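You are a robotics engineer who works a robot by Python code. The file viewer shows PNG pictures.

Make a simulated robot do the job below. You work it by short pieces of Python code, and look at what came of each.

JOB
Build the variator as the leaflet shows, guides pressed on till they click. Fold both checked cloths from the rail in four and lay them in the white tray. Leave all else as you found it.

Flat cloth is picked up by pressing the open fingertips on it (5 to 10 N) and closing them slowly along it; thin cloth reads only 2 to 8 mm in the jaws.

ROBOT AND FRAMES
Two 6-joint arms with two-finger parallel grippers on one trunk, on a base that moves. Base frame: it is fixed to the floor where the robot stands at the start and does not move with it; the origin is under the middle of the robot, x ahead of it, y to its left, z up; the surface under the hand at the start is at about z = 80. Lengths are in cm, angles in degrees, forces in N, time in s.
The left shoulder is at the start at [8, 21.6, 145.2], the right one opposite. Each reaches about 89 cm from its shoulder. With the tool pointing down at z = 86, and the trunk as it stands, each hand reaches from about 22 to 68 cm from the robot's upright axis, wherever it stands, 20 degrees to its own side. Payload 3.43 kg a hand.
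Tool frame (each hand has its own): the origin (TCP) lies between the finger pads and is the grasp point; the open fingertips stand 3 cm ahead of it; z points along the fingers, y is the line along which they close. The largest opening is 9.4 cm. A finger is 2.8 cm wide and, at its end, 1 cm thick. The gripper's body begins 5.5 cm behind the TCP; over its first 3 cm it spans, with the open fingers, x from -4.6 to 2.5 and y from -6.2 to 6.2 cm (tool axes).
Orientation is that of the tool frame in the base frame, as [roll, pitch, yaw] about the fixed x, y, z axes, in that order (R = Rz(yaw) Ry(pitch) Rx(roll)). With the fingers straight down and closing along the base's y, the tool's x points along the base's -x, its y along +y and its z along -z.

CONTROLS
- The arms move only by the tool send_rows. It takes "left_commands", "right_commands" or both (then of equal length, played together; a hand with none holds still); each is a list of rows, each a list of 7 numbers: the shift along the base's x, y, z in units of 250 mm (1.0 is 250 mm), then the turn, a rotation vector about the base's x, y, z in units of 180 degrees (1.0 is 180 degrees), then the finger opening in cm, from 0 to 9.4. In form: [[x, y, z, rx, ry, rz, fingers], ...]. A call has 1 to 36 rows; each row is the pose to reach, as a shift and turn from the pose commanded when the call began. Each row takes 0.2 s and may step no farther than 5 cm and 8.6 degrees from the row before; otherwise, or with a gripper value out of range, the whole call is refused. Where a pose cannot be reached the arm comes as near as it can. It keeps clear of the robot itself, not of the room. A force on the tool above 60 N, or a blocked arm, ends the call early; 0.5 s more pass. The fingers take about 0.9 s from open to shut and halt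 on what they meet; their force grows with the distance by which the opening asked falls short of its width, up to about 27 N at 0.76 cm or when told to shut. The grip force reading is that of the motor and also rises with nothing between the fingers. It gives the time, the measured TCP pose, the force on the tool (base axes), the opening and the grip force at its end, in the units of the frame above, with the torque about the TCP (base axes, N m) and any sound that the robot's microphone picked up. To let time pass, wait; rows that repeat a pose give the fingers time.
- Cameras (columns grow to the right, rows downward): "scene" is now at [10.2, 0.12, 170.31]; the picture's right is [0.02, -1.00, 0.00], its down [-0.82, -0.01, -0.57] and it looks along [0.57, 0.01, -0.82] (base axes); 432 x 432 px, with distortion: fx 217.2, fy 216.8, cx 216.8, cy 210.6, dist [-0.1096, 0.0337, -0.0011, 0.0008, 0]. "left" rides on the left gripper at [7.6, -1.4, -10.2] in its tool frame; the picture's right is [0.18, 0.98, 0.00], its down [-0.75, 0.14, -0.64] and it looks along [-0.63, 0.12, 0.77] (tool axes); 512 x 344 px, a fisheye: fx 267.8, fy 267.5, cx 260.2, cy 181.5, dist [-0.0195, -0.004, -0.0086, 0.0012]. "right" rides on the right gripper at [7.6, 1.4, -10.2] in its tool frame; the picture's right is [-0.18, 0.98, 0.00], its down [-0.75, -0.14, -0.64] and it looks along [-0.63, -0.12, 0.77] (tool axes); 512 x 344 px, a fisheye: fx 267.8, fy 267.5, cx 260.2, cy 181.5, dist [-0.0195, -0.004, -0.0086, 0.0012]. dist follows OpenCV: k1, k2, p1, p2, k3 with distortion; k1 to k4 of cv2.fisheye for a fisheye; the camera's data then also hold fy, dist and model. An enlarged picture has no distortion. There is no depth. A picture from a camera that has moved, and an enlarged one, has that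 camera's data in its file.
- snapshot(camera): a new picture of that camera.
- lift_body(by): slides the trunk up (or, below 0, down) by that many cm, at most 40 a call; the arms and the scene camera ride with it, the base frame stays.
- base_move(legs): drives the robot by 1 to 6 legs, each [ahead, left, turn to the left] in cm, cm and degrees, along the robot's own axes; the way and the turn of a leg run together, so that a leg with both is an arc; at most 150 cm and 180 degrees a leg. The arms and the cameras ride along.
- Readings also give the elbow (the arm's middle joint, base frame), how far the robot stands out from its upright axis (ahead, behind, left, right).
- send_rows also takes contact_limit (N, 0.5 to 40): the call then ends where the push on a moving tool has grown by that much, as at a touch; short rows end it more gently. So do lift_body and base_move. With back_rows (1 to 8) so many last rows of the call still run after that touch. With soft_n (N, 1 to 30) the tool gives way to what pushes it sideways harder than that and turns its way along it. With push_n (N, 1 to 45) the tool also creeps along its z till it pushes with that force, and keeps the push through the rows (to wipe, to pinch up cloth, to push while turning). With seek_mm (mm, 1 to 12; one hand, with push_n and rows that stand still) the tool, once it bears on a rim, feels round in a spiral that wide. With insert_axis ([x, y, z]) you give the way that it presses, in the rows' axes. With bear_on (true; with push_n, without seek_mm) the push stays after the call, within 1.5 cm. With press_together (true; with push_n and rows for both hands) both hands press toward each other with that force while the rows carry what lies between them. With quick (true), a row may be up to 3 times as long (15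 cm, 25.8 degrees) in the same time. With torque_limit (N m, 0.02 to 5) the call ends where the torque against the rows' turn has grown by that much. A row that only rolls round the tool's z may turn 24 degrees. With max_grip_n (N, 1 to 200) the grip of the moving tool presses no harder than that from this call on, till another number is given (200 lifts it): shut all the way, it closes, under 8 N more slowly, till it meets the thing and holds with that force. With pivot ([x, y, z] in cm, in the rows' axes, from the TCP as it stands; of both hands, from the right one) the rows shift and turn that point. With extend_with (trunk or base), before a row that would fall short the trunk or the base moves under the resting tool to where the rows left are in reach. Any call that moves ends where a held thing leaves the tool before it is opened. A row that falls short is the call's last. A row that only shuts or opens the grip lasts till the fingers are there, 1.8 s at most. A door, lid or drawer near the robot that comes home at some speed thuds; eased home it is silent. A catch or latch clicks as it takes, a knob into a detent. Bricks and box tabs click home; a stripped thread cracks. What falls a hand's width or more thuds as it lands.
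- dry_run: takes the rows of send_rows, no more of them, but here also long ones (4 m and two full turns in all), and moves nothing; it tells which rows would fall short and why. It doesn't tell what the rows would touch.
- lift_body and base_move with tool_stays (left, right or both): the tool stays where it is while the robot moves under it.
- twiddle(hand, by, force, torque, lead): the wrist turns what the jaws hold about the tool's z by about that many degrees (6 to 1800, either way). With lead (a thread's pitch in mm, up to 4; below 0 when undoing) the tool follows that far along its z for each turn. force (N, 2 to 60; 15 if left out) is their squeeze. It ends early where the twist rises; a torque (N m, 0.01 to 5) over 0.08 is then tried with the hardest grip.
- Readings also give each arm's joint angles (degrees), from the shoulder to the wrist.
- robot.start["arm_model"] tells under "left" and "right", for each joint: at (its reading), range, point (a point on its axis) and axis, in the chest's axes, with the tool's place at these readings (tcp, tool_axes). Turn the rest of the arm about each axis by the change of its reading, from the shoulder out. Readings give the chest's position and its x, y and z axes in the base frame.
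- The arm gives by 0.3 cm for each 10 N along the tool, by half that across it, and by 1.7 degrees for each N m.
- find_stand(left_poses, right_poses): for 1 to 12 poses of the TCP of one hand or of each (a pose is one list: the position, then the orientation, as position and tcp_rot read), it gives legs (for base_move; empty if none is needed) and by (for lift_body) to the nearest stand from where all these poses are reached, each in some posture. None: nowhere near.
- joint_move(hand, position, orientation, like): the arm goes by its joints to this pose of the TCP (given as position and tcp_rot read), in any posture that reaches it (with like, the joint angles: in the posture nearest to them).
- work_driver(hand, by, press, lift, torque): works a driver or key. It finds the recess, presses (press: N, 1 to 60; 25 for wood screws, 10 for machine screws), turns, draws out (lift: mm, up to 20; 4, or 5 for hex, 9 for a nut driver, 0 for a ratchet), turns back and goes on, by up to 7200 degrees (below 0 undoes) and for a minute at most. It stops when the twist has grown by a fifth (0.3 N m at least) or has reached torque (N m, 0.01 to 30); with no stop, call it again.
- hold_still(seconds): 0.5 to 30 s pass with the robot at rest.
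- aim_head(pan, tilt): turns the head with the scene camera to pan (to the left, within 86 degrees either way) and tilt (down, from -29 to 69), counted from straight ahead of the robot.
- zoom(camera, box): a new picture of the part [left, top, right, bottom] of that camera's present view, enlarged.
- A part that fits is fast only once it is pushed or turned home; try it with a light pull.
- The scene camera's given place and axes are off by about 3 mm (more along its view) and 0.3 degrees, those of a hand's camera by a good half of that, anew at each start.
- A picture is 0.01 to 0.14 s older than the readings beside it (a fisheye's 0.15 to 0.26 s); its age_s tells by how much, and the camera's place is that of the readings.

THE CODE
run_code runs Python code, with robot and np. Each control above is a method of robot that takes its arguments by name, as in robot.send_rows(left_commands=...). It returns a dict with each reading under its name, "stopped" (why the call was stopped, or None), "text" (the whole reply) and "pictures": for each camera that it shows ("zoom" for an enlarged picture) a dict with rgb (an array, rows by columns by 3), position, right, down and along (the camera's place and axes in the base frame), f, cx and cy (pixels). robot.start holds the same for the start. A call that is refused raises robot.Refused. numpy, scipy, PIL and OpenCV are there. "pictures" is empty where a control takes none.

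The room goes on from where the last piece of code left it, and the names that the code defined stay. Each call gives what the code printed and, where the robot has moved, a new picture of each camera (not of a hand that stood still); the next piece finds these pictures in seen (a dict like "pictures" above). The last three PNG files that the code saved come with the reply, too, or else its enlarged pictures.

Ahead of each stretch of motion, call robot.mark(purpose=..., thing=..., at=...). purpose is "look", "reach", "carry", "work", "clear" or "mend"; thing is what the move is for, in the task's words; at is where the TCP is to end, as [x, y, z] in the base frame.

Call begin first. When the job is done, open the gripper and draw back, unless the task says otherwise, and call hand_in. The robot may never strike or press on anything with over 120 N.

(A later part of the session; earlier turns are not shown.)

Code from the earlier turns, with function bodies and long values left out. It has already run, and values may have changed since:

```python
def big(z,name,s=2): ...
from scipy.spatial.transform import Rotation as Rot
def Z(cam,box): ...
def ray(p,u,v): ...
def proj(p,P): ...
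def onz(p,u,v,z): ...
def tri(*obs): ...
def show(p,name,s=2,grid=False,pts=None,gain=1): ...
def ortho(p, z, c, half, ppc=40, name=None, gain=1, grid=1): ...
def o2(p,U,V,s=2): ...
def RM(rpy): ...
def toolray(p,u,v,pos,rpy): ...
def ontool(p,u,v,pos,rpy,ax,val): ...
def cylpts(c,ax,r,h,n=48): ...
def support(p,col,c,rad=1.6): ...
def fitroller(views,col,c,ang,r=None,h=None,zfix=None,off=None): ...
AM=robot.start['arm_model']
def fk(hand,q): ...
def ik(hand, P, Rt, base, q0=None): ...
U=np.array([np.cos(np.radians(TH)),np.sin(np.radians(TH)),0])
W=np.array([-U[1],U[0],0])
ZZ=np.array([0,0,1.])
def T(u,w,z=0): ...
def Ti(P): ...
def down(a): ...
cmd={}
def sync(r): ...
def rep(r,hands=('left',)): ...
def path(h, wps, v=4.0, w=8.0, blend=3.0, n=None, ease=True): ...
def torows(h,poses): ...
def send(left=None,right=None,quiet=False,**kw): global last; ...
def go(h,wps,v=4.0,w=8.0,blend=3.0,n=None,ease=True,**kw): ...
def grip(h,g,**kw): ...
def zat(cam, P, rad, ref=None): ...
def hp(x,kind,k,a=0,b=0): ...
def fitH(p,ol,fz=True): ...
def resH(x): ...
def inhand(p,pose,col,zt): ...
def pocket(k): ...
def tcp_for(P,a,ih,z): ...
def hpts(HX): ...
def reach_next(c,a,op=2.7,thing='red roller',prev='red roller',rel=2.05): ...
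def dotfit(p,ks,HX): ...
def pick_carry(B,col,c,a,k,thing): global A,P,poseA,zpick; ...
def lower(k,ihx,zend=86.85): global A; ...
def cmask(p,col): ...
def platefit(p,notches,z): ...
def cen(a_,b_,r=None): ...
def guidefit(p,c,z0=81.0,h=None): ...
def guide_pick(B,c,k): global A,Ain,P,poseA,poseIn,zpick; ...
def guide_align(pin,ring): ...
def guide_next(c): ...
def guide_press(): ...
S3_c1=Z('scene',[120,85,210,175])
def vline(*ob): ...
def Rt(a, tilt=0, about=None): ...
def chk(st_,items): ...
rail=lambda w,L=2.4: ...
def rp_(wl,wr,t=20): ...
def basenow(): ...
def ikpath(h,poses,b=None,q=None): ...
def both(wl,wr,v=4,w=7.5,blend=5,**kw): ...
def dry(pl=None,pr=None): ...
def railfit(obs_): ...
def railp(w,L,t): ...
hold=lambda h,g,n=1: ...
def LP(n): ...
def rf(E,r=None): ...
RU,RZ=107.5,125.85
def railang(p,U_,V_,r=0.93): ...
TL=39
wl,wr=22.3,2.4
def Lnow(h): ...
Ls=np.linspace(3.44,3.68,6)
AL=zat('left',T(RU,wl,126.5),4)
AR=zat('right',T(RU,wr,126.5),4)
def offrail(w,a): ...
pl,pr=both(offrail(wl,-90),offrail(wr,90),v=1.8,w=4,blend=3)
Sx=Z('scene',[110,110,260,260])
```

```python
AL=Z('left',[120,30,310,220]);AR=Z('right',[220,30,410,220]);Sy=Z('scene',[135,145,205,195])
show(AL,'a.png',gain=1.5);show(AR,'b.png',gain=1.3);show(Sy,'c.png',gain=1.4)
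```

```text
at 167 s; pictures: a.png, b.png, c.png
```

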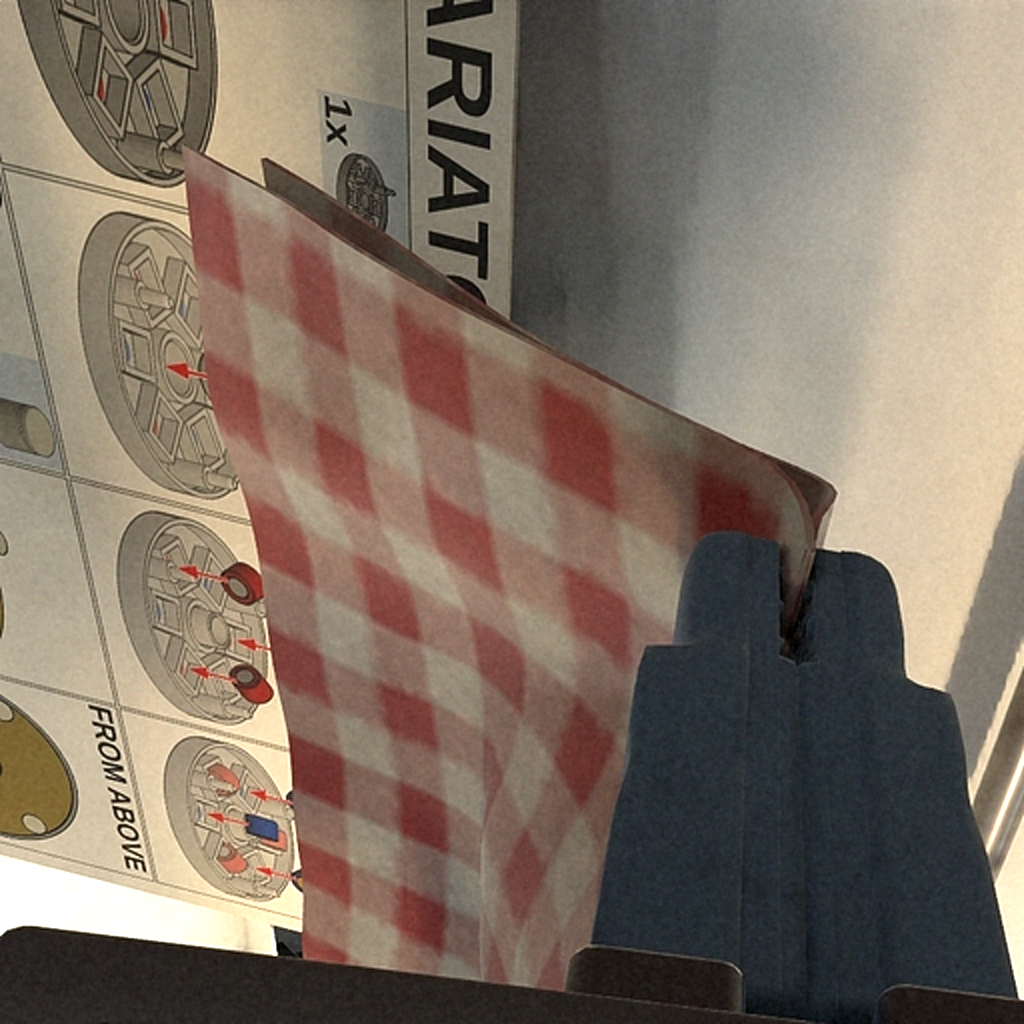

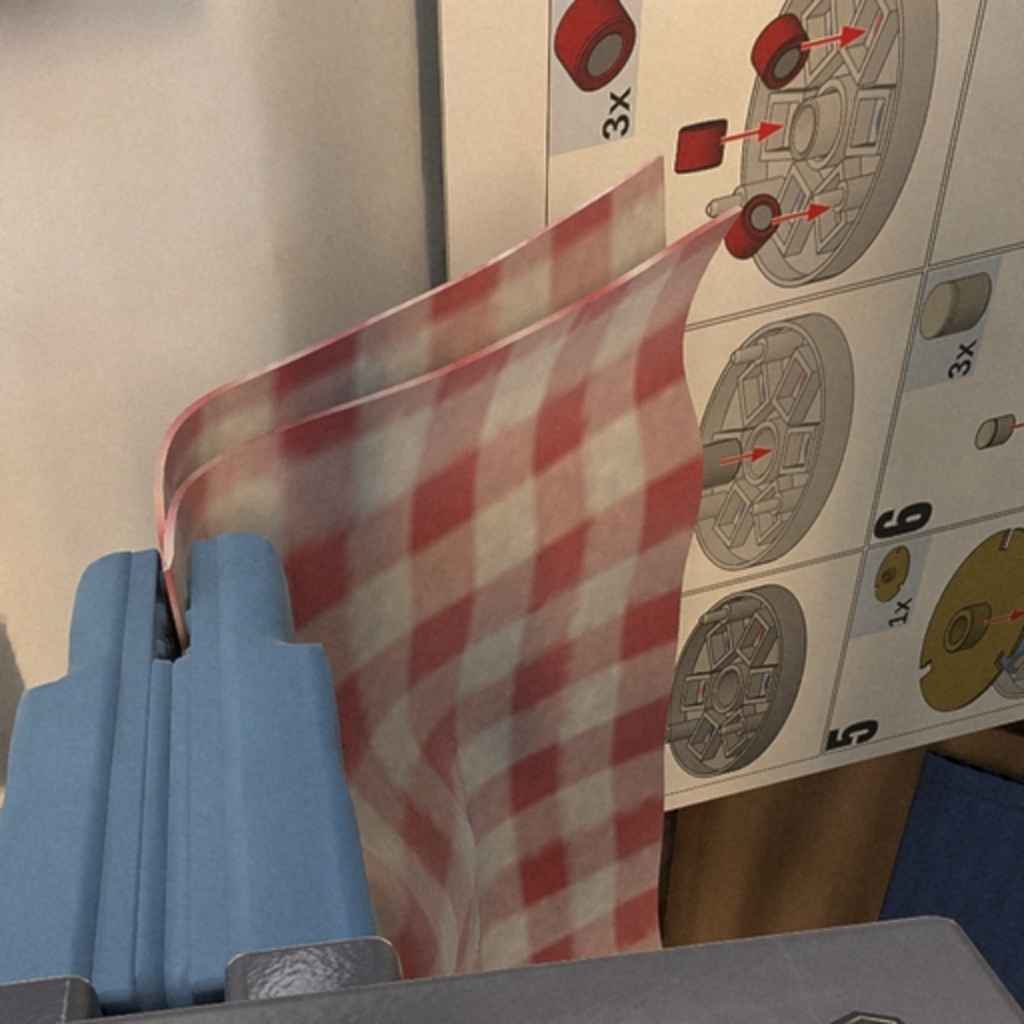

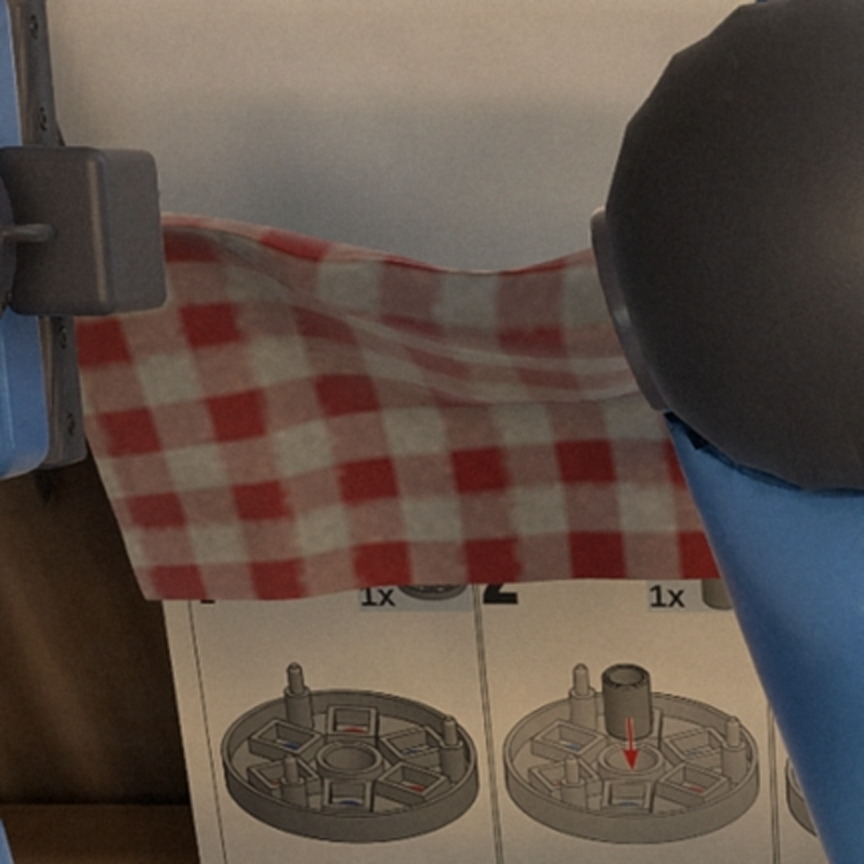

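```python
def onu(p,u,v,uu):
    o_,d=ray(p,u,v);return Ti(o_+d*(uu-o_@U)/(d@U))
for q in [(145,599),(175,585),(275,580),(382,563),(492,560),(598,555),(705,555)]: print(onu(*o2(Sy,*q),90.7))
print(Ti(tri(o2(AL,184,146),o2(Sy,145,599))[0]))
print('sag',onu(*o2(Sy,460,272),90.5),onu(*o2(Sy,165,213),90))
for q in [(281,290),(350,292),(413,295),(477,290),(542,293),(611,297),(673,298),(738,301)]: print(onu(*o2(S3_c1,*q),106.3))
```

```text
[ 90.7   25.39 113.79]
[ 90.7   24.36 114.4 ]
[ 90.7   21.43 114.65]
[ 90.7   18.22 115.4 ]
[ 90.7   15.07 115.57]
[ 90.7   12.04 115.81]
[ 90.7    9.02 115.85]
[ 89.88  24.9  114.84]
sag [ 90.5   14.1  126.27] [ 90.    20.75 128.48]
[106.3   22.79 125.74]
[106.3   19.99 125.68]
[106.3   17.44 125.56]
[106.3   14.78 125.8 ]
[106.3   12.15 125.69]
[106.3    9.36 125.54]
[106.3    6.83 125.51]
[106.3    4.18 125.4 ]
at 167 s; pictures: none, as the robot has not moved
```

```python
SP=20.7
def pairpose(c,psi,tilt,sp,g=0):
    # c: middle between the fingertips (u,w,z); psi: turn of the pair to the right; tilt: fingers lean towards the pair's 'ahead'
    e=W*np.cos(np.radians(psi))+U*np.sin(np.radians(psi));f=U*np.cos(np.radians(psi))-W*np.sin(np.radians(psi))
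    out=[]
    for s,a in ((1,-90),(-1,90)):
        R=Rt(a-psi,tilt,f);out.append((T(*c)+e*s*sp/2-R[:,2]*3.0,R,g))
    return out
def items(n,c,psi,tilt,sp):
    l,r_=pairpose(c,psi,tilt,sp);return [(n,'left',l[0],l[1]),(n,'right',r_[0],r_[1])]
CU=69
it=items('mid',(78,-3,110),45,25,SP)+items('lay0',(CU,-6.5,94),90,0,SP)+items('lay1',(CU,-20.5,80.8),90,-20,SP)+items('pinch',(CU,-14,80),0,0,11.9)+items('up',(74,-15,95),0,10,11.9)+items('tray0',(100,-22.6,92),0,25,11.9)+items('tray1',(89.5,-22.6,81.5),0,25,11.9)
chk((32,-4,-12,145.2),it)
chk((33,-5,-14,145.2),it+rp_(-6.3,-26,24))
```

```text
stand (32, -4, -12, 145.2)
   mid left [   5.   10.    0.  127.   17. -115. -118.] 0.59
   mid right [ -51.    7.    0.  122.  -31. -115.  -25.] 5.61
   lay0 left [ -20.   10.    0.   99.    0. -110. -148.] 0.0
   lay0 right [ -53.   -6.    0.  118.    0. -112.   41.] 0.0
   lay1 left [ -39.   47.    0.   12.  -13.  -74. -124.] 1.7
   lay1 right [ -8. -18.   0. 103.  20. -86.  -6.] 0.0
   pinch left [-32.  -2.   0.  89.   0. -87. -46.] 0.0
   pinch right [-23.  -1.   0.  88.   0. -87. -79.] 0.0
   up left [ -32.    2.    0.  111.   -7. -106.  -49.] 0.0
   up right [ -22.    1.    0.  112.   -2. -103.  -81.] 0.0
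   tray0 left [-23.  36.   0.  52. -15. -68. -52.] 0.0
   tray0 right [-10.  33.   0.  57.   1. -65. -92.] 0.0
   tray1 left [-30.  23.   0.  55. -19. -60. -41.] 0.0
   tray1 right [-10.  16.   0.  65.   1. -56. -93.] 0.0
stand (33, -5, -14, 145.2)
   mid left [   9.    7.    0.  131.   18. -115. -119.] 1.04
   mid right [ -54.    8.    0.  121.  -31. -115.  -23.] 5.78
   lay0 left [ -18.    7.    0.  104.    0. -111. -148.] 0.0
   lay0 right [ -57.   -5.    0.  117.    0. -112.   43.] 0.0
   lay1 left [ -38.   46.    0.   12.  -13.  -75. -123.] 0.25
   lay1 right [-12. -19.   0. 103.  20. -85.  -4.] 0.0
   pinch left [-30.  -5.   0.  92.   0. -87. -46.] 0.0
   pinch right [-27.  -1.   0.  88.   0. -87. -77.] 0.0
   up left [ -30.   -2.    0.  115.   -7. -106.  -49.] 0.0
   up right [ -25.    1.    0.  112.   -2. -103.  -79.] 0.0
   tray0 left [-21.  31.   0.  61. -15. -71. -53.] 0.0
   tray0 right [-13.  33.   0.  57.   0. -65. -91.] 0.0
   tray1 left [-28.  18.   0.  62. -19. -62. -41.] 0.0
   tray1 right [-13.  15.   0.  66.   0. -56. -91.] 0.0
   grasp left [  -7.   53.    0.   83.   -9. -113.  -74.] 0.0
   grasp right [-16.  64.   0.  60.  -1. -99. -89.] 0.0
   pre left [  -8.   52.    0.   90.  -12. -115.  -75.] 0.57
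   pre right [ -16.   61.    0.   71.   -1. -104.  -89.] 0.0
at 167 s; pictures: none, as the robot has not moved
```

```python
robot.mark(purpose='carry',thing='red checked cloth',at=[float(x) for x in T(78.3,-19,83.5)])
r=robot.base_move(legs=[[3.1,-4.5,-13.6]]);last=r;sync(r);rep(r,('left','right'));print(r['robot x, y, heading'],Ti(r['robot x, y, heading'][:2]+[0]))
def pairnow():
    tl=cmd['left']['p']+cmd['left']['R'][:,2]*3;tr=cmd['right']['p']+cmd['right']['R'][:,2]*3
    d=Ti(tl-tr);psi=np.degrees(np.arctan2(d[0],d[1]));f=U*np.cos(np.radians(psi))-W*np.sin(np.radians(psi))
    z=cmd['left']['R'][:,2];return np.r_[Ti((tl+tr)/2),psi,np.degrees(np.arctan2(z@f,-z[2])),np.linalg.norm(d)]
print(pairnow())
from scipy.interpolate import PchipInterpolator
def pairpath(keys,v=3.0,w=6.5,g=0,ease=(True,True)):
    K=np.array(keys,float)
    def cost(a,b):
        pa=pairpose(a[:3],*a[3:]);pb=pairpose(b[:3],*b[3:])
        return max(max(np.linalg.norm(x[0]-y[0])/v,np.degrees(Rot.from_matrix(x[1]@y[1].T).magnitude())/w) for x,y in zip(pa,pb))
    s=np.r_[0,np.cumsum([cost(K[i],K[i+1]) for i in range(len(K)-1)])];f=PchipInterpolator(s,K)
    D=f(np.linspace(0,s[-1],120));c=np.r_[0,np.cumsum([cost(D[i],D[i+1]) for i in range(119)])]
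    n=int(np.ceil(c[-1]+1.1*sum(ease)));wt=np.ones(n)
    if ease[0] and n>4: wt[:2]=[.3,.7]
    if ease[1] and n>4: wt[-2:]=[.6,.25]
    tt=np.cumsum(wt)/wt.sum()*c[-1];Q=np.stack([np.interp(tt,c,D[:,k]) for k in range(6)],1)
    P2=[pairpose(q[:3],*q[3:],g=g) for q in Q];return [p[0] for p in P2],[p[1] for p in P2]
k0=pairnow()
keys=[k0,[88,-6.5,112,28,30,SP],[78,-5,100,58,12,SP],[68.5,-4.5,96,90,0,SP]]
pl,pr=pairpath(keys,v=3.2);ikpath('left',pl);ikpath('right',pr);dry(pl,pr)
```

```text
t 168.5 stopped: None
 left pos [90.29, -26.5, 130.1] rot [129.8, -0.3, 58.3] F [-1.6, -2.2, -0.5] M [0.32, -0.31, 0.25] w 0.28 gf 7.8 q [1.6, 26.6, 0.0, 134.1, 0.8, -110.6, -90.6]
 right pos [79.8, -43.34, 130.1] rot [-130.1, 0.1, -121.7] F [-1.3, 1.0, -1.7] M [-0.09, -0.18, -0.11] w 0.26 gf 27.2 q [-35.8, 33.7, 0.0, 118.1, -27.5, -105.8, -73.5]
[29.97, -14.9, -31.8] [33.13 -4.74  0.  ]
[ 93.95  -6.98 128.17  13.65  50.2   19.85]
left n 19 max err 0.0 q6 [-110, -110, -110, -109, -109, -109, -109, -109, -110, -110, -110, -111, -112, -112, -113, -114, -114, -115, -115] last [ -15.    6.    0.  109.    0. -115. -151.]
right n 19 max err 2.43 q6 [-106, -107, -108, -110, -111, -113, -114, -115, -115, -115, -115, -115, -115, -115, -115, -115, -115, -115, -115] last [ -60.   -3.    0.  118.    0. -115.   46.]
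right hand would fall short: row 8, 9, 10, 11, 12, 13, 14, 15, 16, 17, 18, 19 (row 8: joint 5 at its end (1 is at the shoulder); short by 1.0 cm and 2.0 degrees; no clear posture reaches the last pose from here; it does with the base 0.0 cm ahead and 10.0 to the left; it does with the tool turned by [14.0, -5.0, 0.0] degrees about the base axes; with extend_with the robot looks for a place from which the rows are in reach)
at 169 s; pictures: scene, right, left
```

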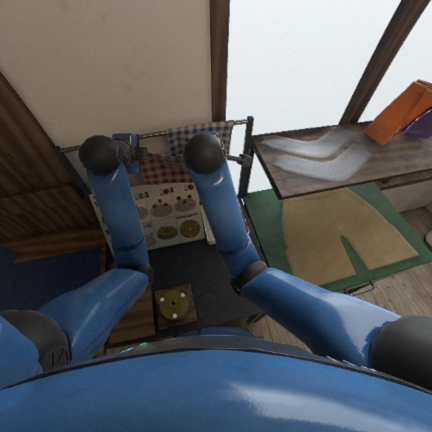

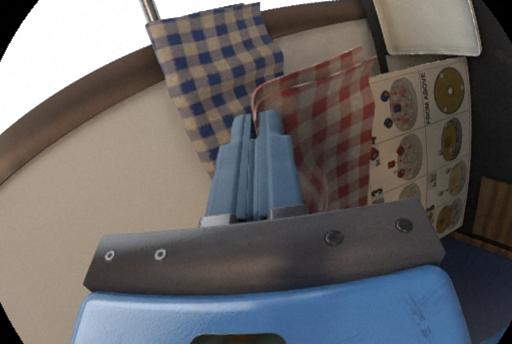

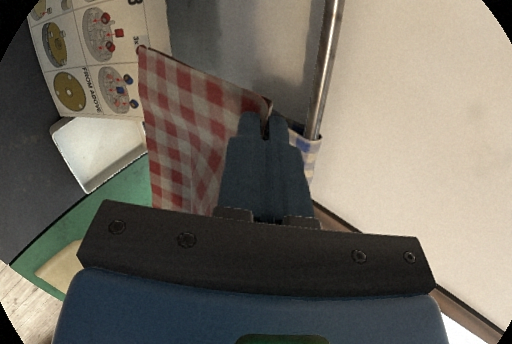

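```python
bF=basenow()
def ikq(h,P_,R_,b,q0):
    m=AM[h];sv=[list(x) for x in m['range']]
    m['range'][5]=[-150,150];m['range'][3]=[0.5,160]
    q,e=ik(h,P_,R_,b,q0);m['range']=sv;return q,e
def marg(c,psi,tilt,sp):
    l,r_=pairpose(c,psi,tilt,sp)
    ql,el=ikq('left',l[0],l[1],bF,[-25,15,0,80,0,-95,-55-psi]);qr,er=ikq('right',r_[0],r_[1],bF,[-30,5,0,100,0,-95,-70+psi*1.2])
    return int(ql[5]),int(qr[5]),int(ql[3]),el+er
for psi in (50,65,80,90):
  for C in ((68,-14),(70,-15),(72,-15),(70,-17)):
    d=np.array([np.cos(np.radians(psi)),-np.sin(np.radians(psi))]);e=np.array([-d[1],d[0]]);C=np.array(C,float)
    cor=np.array([C+a_*7.4*d+b_*12.2*e for a_ in (-1,1) for b_ in (-1,1)])
    print(psi,C,'u',cor[:,0].min().round(1),cor[:,0].max().round(1),'w',cor[:,1].min().round(1),cor[:,1].max().round(1),marg((*(C-8.5*d),94.3),psi,0,SP),marg((*(C-8.5*d),94.3),psi,8,SP),marg((*(C+6*d),81),psi,-15,SP))
```

```text
50 [ 68. -14.] u 53.9 82.1 w -27.5 -0.5 (-112, -111, 121, 0.0) (-104, -111, 126, 0.0) (-93, -97, 54, 0.0)
50 [ 70. -15.] u 55.9 84.1 w -28.5 -1.5 (-112, -112, 118, 0.0) (-104, -111, 122, 0.0) (-89, -97, 45, 0.0)
50 [ 72. -15.] u 57.9 86.1 w -28.5 -1.5 (-112, -112, 115, 0.0) (-105, -111, 120, 0.0) (-86, -97, 37, 0.0)
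50 [ 70. -17.] u 55.9 84.1 w -30.5 -3.5 (-112, -111, 116, 0.0) (-104, -110, 121, 0.0) (-87, -98, 39, 0.0)
65 [ 68. -14.] u 53.8 82.2 w -25.9 -2.1 (-112, -112, 116, 0.0) (-106, -115, 120, 0.0) (-89, -94, 47, 0.0)
65 [ 70. -15.] u 55.8 84.2 w -26.9 -3.1 (-112, -112, 112, 0.0) (-106, -114, 116, 0.0) (-85, -94, 36, 0.0)
65 [ 72. -15.] u 57.8 86.2 w -26.9 -3.1 (-112, -112, 109, 0.0) (-106, -114, 113, 0.0) (-79, -94, 24, 0.0)
65 [ 70. -17.] u 55.8 84.2 w -28.9 -5.1 (-112, -112, 111, 0.0) (-105, -114, 115, 0.0) (-80, -95, 25, 0.0)
80 [ 68. -14.] u 54.7 81.3 w -23.4 -4.6 (-112, -112, 110, 0.0) (-107, -117, 113, 0.0) (-86, -88, 43, 0.0)
80 [ 70. -15.] u 56.7 83.3 w -24.4 -5.6 (-111, -113, 106, 0.0) (-107, -117, 110, 0.0) (-80, -89, 30, 0.0)
80 [ 72. -15.] u 58.7 85.3 w -24.4 -5.6 (-111, -112, 103, 0.0) (-106, -116, 106, 0.0) (-71, -90, 12, 0.25)
80 [ 70. -17.] u 56.7 83.3 w -26.4 -7.6 (-111, -112, 104, 0.0) (-106, -116, 108, 0.0) (-72, -90, 12, 0.31)
90 [ 68. -14.] u 55.8 80.2 w -21.4 -6.6 (-111, -112, 106, 0.0) (-108, -118, 109, 0.0) (-85, -84, 42, 0.0)
90 [ 70. -15.] u 57.8 82.2 w -22.4 -7.6 (-110, -112, 102, 0.0) (-107, -117, 105, 0.0) (-79, -85, 28, 0.0)
90 [ 72. -15.] u 59.8 84.2 w -22.4 -7.6 (-110, -112, 98, 0.0) (-106, -117, 101, 0.0) (-70, -86, 12, 0.33)
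90 [ 70. -17.] u 57.8 82.2 w -24.4 -9.6 (-110, -113, 100, 0.0) (-106, -117, 103, 0.0) (-71, -86, 12, 0.49)
at 169 s; pictures: none, as the robot has not moved
```

```python
keys=[k0,[87,-16,109,24,27,SP],[77.5,-23,97.5,55,7,SP],[69,-24.5,95,90,0,SP]]
pl,pr=pairpath(keys,v=3.0,w=6);ikpath('left',pl);ikpath('right',pr)
def drytxt(pl,pr): return robot.dry_run(left_commands=[[float(x) for x in r_] for r_ in torows('left',pl)],right_commands=[[float(x) for x in r_] for r_ in torows('right',pr)])['text']
pl2,pr2=pairpath([keys[-1],[69,-22.8,93.6,90,1,SP],[69,-15.5,86.6,90,10,SP],[69,-9,80.9,90,20,SP]],v=2.5)
t=drytxt(pl+pl2,pr+pr2);print(t,len(pl),len(pl2))
if 'fall short' not in t:
    robot.mark(purpose='carry',thing='red checked cloth',at=[float(x) for x in pl2[-1][0]])
    send(left=pl,right=pr)
    Sx=zat('scene',T(69,-22,88),25);show(Sx,'c.png',gain=1.4)
```

```text
left n 23 max err 0.0 q6 [-110, -110, -109, -108, -107, -106, -106, -106, -105, -105, -105, -105, -105, -104, -104, -104, -104, -104, -104, -104, -104, -104, -104] last [ -35.   26.    0.   78.    0. -104. -131.]
right n 23 max err 0.07 q6 [-106, -106, -106, -107, -107, -108, -108, -109, -110, -111, -112, -113, -113, -114, -114, -115, -115, -115, -115, -114, -113, -113, -113] last [ -22.  -18.    0.  130.    0. -113.    9.]
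right hand would fall short: row 32, 33, 34 (row 32: the arm would meet the robot's body; short by 0.6 cm and 1.0 degrees; no clear posture reaches the last pose from here; it does with the base 0.0 cm ahead and 10.0 to the left; it does with the tool turned by [13.0, 6.0, -4.0] degrees about the base axes; with extend_with the robot looks for a place from which the rows are in reach) 23 11
at 170 s; pictures: scene
```

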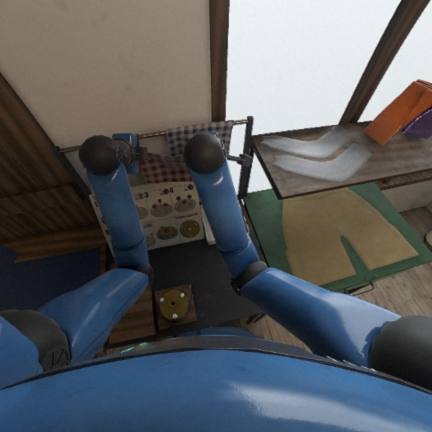

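```python
CU=70.5;W0=-27.3
keys=[k0,[88,-17,109,22,29,SP],[79,-25,97.5,52,9,SP],[CU,W0,95,88,0,SP]]
pl,pr=pairpath(keys,v=3.0,w=6);ikpath('left',pl);ikpath('right',pr)
def laykeys(k): return [k,[CU,W0+1.7,93.6,88,1,SP],[CU-.25,W0+9,86.6,88,9,SP],[CU-.5,W0+15.5,80.9,88,17,SP]]
pl2,pr2=pairpath(laykeys(keys[-1]),v=2.5)
t=drytxt(pl+pl2,pr+pr2);print(t,len(pl),len(pl2))
if 'fall short' not in t:
    robot.mark(purpose='carry',thing='red checked cloth',at=[float(x) for x in pl2[-1][0]])
    send(left=pl,right=pr)
    Sx=zat('scene',T(69,-22,88),25);show(Sx,'c.png',gain=1.4)
```

```text
left n 23 max err 0.0 q6 [-110, -109, -107, -106, -105, -104, -103, -103, -103, -102, -102, -102, -101, -101, -101, -101, -101, -101, -101, -101, -101, -101, -101] last [ -36.   31.    0.   70.    0. -101. -129.]
right n 23 max err 0.0 q6 [-105, -105, -105, -105, -105, -105, -106, -106, -106, -107, -108, -109, -110, -111, -112, -113, -114, -114, -114, -114, -114, -113, -113] last [ -15.  -15.    0.  129.   -0. -113.   -1.]
every row is in reach 23 11
t 176.1 stopped: None
 left pos [68.39, -50.74, 98.02] rot [179.8, -0.1, -16.3] F [0.7, 0.9, 0.1] M [0.04, -0.03, -0.02] w 0.28 gf 8.5 q [-35.7, 30.9, 0.0, 70.2, 0.0, -100.9, -128.5]
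 right pos [48.58, -45.01, 97.97] rot [-179.9, -0.1, 163.9] F [0.1, -0.6, -0.7] M [0.02, 0.01, 0.09] w 0.28 gf 27.2 q [-14.5, -15.3, 0.0, 128.7, -0.1, -113.5, -1.5]
 left joints allow a turn about the tool's z of: [40.0, -300.0]
 right joints allow a turn about the tool's z of: [170.0, -170.0]
at 176 s; pictures: scene, right, left, c.png
```

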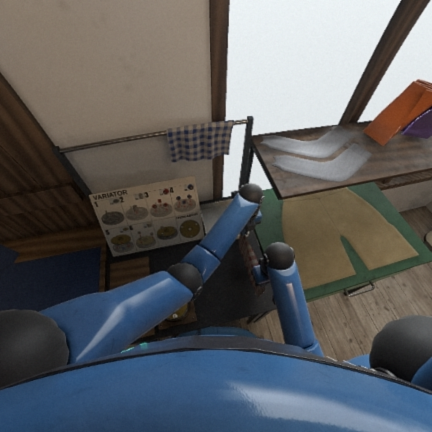

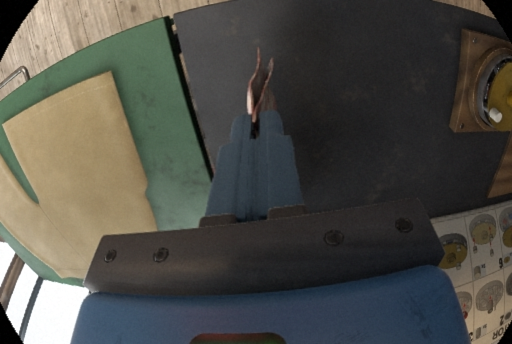

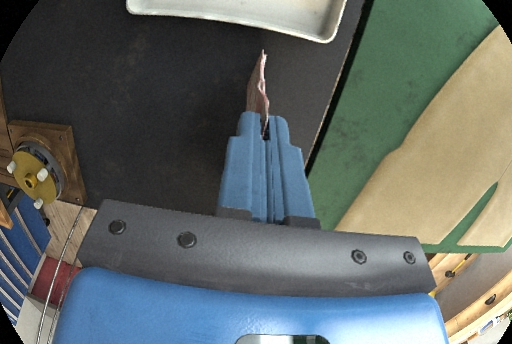

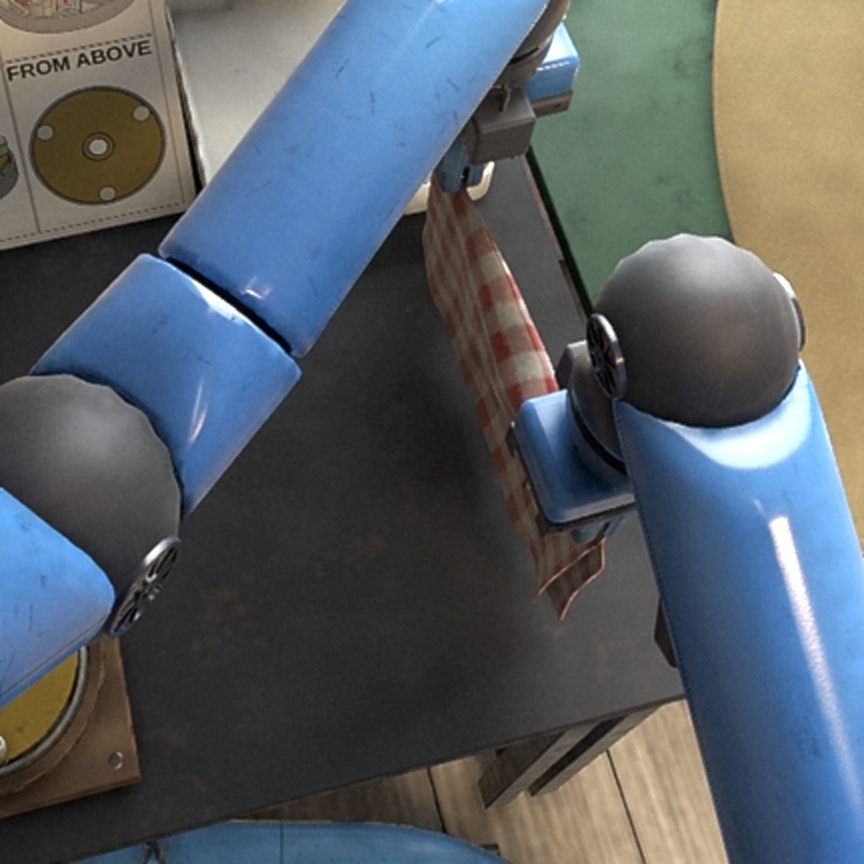

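```python
print(Ti(tri((seen['right'],258,47),o2(Sx,562,620))[0]),Ti(tri((seen['right'],272,58),o2(Sx,537,597))[0]))
pl2,pr2=pairpath([keys[-1],[CU,W0+2.0,93.8,88,1,SP],[CU-.25,W0+9.3,86.8,88,9,SP],[CU-.5,W0+15.8,80.9,88,17,SP]],v=1.5)
send(left=pl2,right=pr2)
Sx=zat('scene',T(70,-18,81),20);show(Sx,'c.png',gain=1.4)
```

```text
[ 57.49 -27.36  82.2 ] [ 58.82 -26.22  82.68]
t 179.9 stopped: None
 left pos [73.07, -34.76, 83.78] rot [163.2, 0.1, -16.2] F [-0.6, -0.6, 2.3] M [0.36, -0.2, 0.14] w 0.28 gf 8.7 q [-14.3, 5.9, 0.0, 79.7, 14.9, -77.5, -152.0]
 right pos [53.28, -29.09, 83.89] rot [-162.9, 0.0, 163.9] F [0.1, -2.6, 3.8] M [-0.13, -0.06, 0.02] w 0.28 gf 27.6 q [-57.6, -3.4, 0.0, 90.5, -12.8, -98.4, 41.0]
 left joints allow a turn about the tool's z of: [20.0, -320.0]
 right joints allow a turn about the tool's z of: [130.0, -210.0]
at 180 s; pictures: scene, right, left, c.png
```

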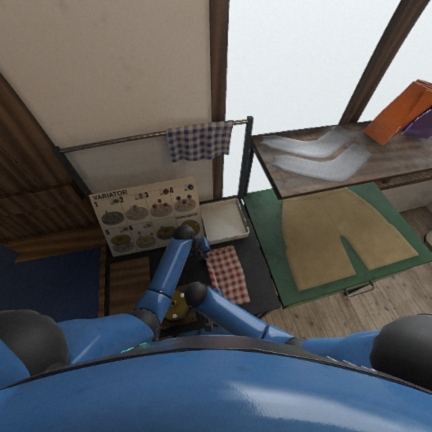

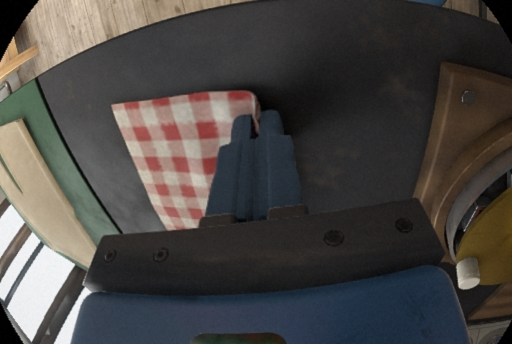

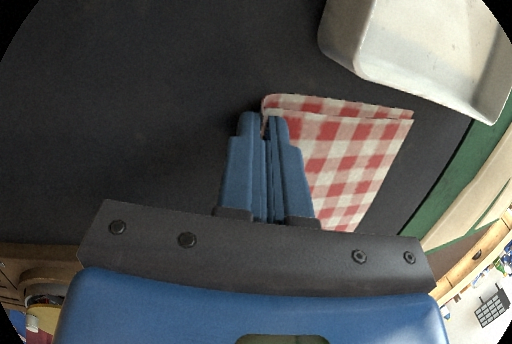

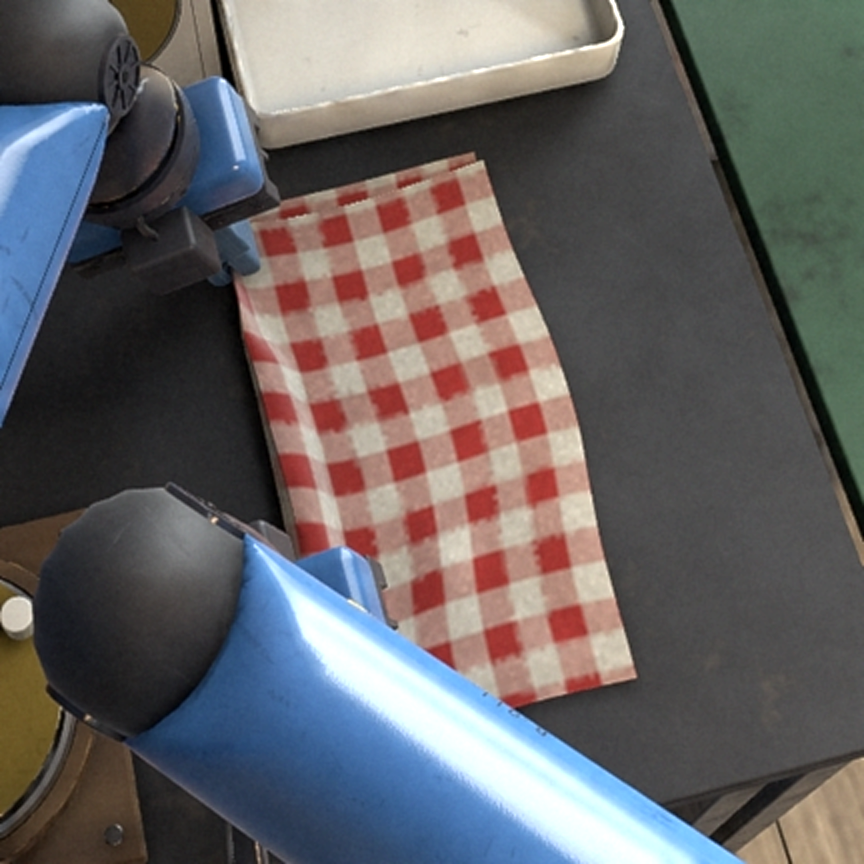

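```python
for q in [(474,153),(484,161),(637,678),(575,420),(505,706),(255,215),(262,225)]: print(Ti(onz(*o2(Sx,*q),80.3)))
print(Ti(onz(seen['right'],111,104,80.3)),Ti(onz(seen['right'],250,91,80.6)),Ti(onz(seen['left'],413,119,80.3)),Ti(onz(seen['left'],414,111,80.2)),Ti(onz(seen['left'],265,95,80.5)))
robot.mark(purpose='clear',thing='red checked cloth',at=[float(x) for x in cmd['left']['p']+[0,0,5]])
def rel_rows(h,dirv):
    p,R=cmd[h]['p'],cmd[h]['R'];return [(p+ZZ*.15,R,2.4),(p+ZZ*.3+dirv*.2,R,2.4),(p+ZZ*.9+dirv*.6,R,2.4),(p+ZZ*2.2+dirv*1.0,R,2.4)]
rl,rr_=rel_rows('left',W),rel_rows('right',W)
sv={h:dict(cmd[h]) for h in cmd}
for h,x in (('left',rl),('right',rr_)): cmd[h]=dict(p=x[-1][0],R=x[-1][1],g=2.4)
PU,PW,PS=70.0,-17.2,11.9
pl,pr=pairpath([np.r_[pairnow()],[71,-14.5,86.5,45,6,17],[PU,PW,86,0,0,PS+.6]],v=3,w=7,g=5.0,ease=(False,True))
cmd.update(sv)
ikpath('left',rl+pl);ikpath('right',rr_+pr);t=drytxt(rl+pl,rr_+pr);print(t)
```

```text
[ 82.92 -23.69  80.3 ]
[ 82.38 -24.07  80.3 ]
[ 57.31 -24.06  80.3 ]
[ 68.72 -24.71  80.3 ]
[ 57.5  -18.17  80.3 ]
[ 82.09 -12.2   80.3 ]
[ 81.49 -12.44  80.3 ]
[ 57.08 -23.8   80.3 ] [ 57.04 -12.09  80.6 ] [ 82.67 -23.82  80.3 ] [ 83.34 -23.58  80.2 ] [ 82.69 -10.76  80.5 ]
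left n 18 max err 0.0 q6 [-77, -78, -79, -82, -83, -85, -86, -88, -90, -92, -93, -94, -95, -96, -97, -98, -98, -98] last [-32.  -1.   0.  99.   0. -98. -44.]
right n 18 max err 0.0 q6 [-98, -99, -100, -102, -101, -99, -98, -97, -96, -96, -96, -96, -96, -97, -97, -98, -98, -98] last [-21.  -2.   0.  99.  -0. -98. -83.]
every row is in reach
at 180 s; pictures: scene
```

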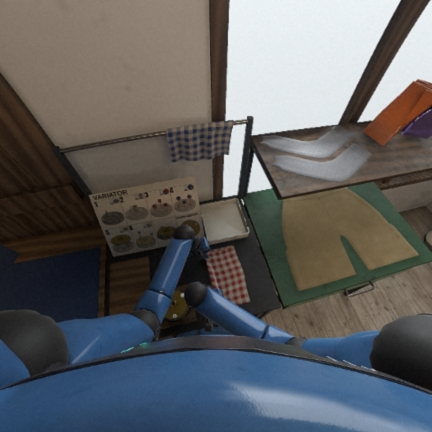

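```python
send(left=rl,right=rr_,quiet=True)
robot.mark(purpose='reach',thing='red checked cloth',at=[float(x) for x in T(PU,PW+5.9,83.2)])
send(left=pl,right=pr)
Sx=zat('scene',T(70,-17,81),18);show(Sx,'c.png',gain=1.4)
AL=zat('left',T(70,-12,80.3),11);AR=zat('right',T(70,-22,80.3),11);show(AL,'a.png',gain=1.2);show(AR,'b.png',gain=1.2)
```

```text
t 185.2 stopped: None
 left pos [63.14, -32.16, 88.94] rot [179.9, 0.0, 71.9] F [1.0, 1.3, 0.5] M [-0.01, 0.04, -0.18] w 4.98 gf 0.1 q [-32.1, -1.7, 0.0, 99.3, -0.1, -97.6, -43.9]
 right pos [59.2, -44.08, 88.95] rot [-180.0, -0.1, -108.3] F [0.3, 0.4, 0.4] M [-0.04, 0.16, -0.05] w 4.98 gf 0.1 q [-21.3, -1.5, 0.0, 99.2, -0.1, -97.6, -82.5]
 left joints allow a turn about the tool's z of: [120.0, -210.0]
 right joints allow a turn about the tool's z of: [250.0, -90.0]
at 185 s; pictures: scene, right, left, c.png, a.png, b.png
```

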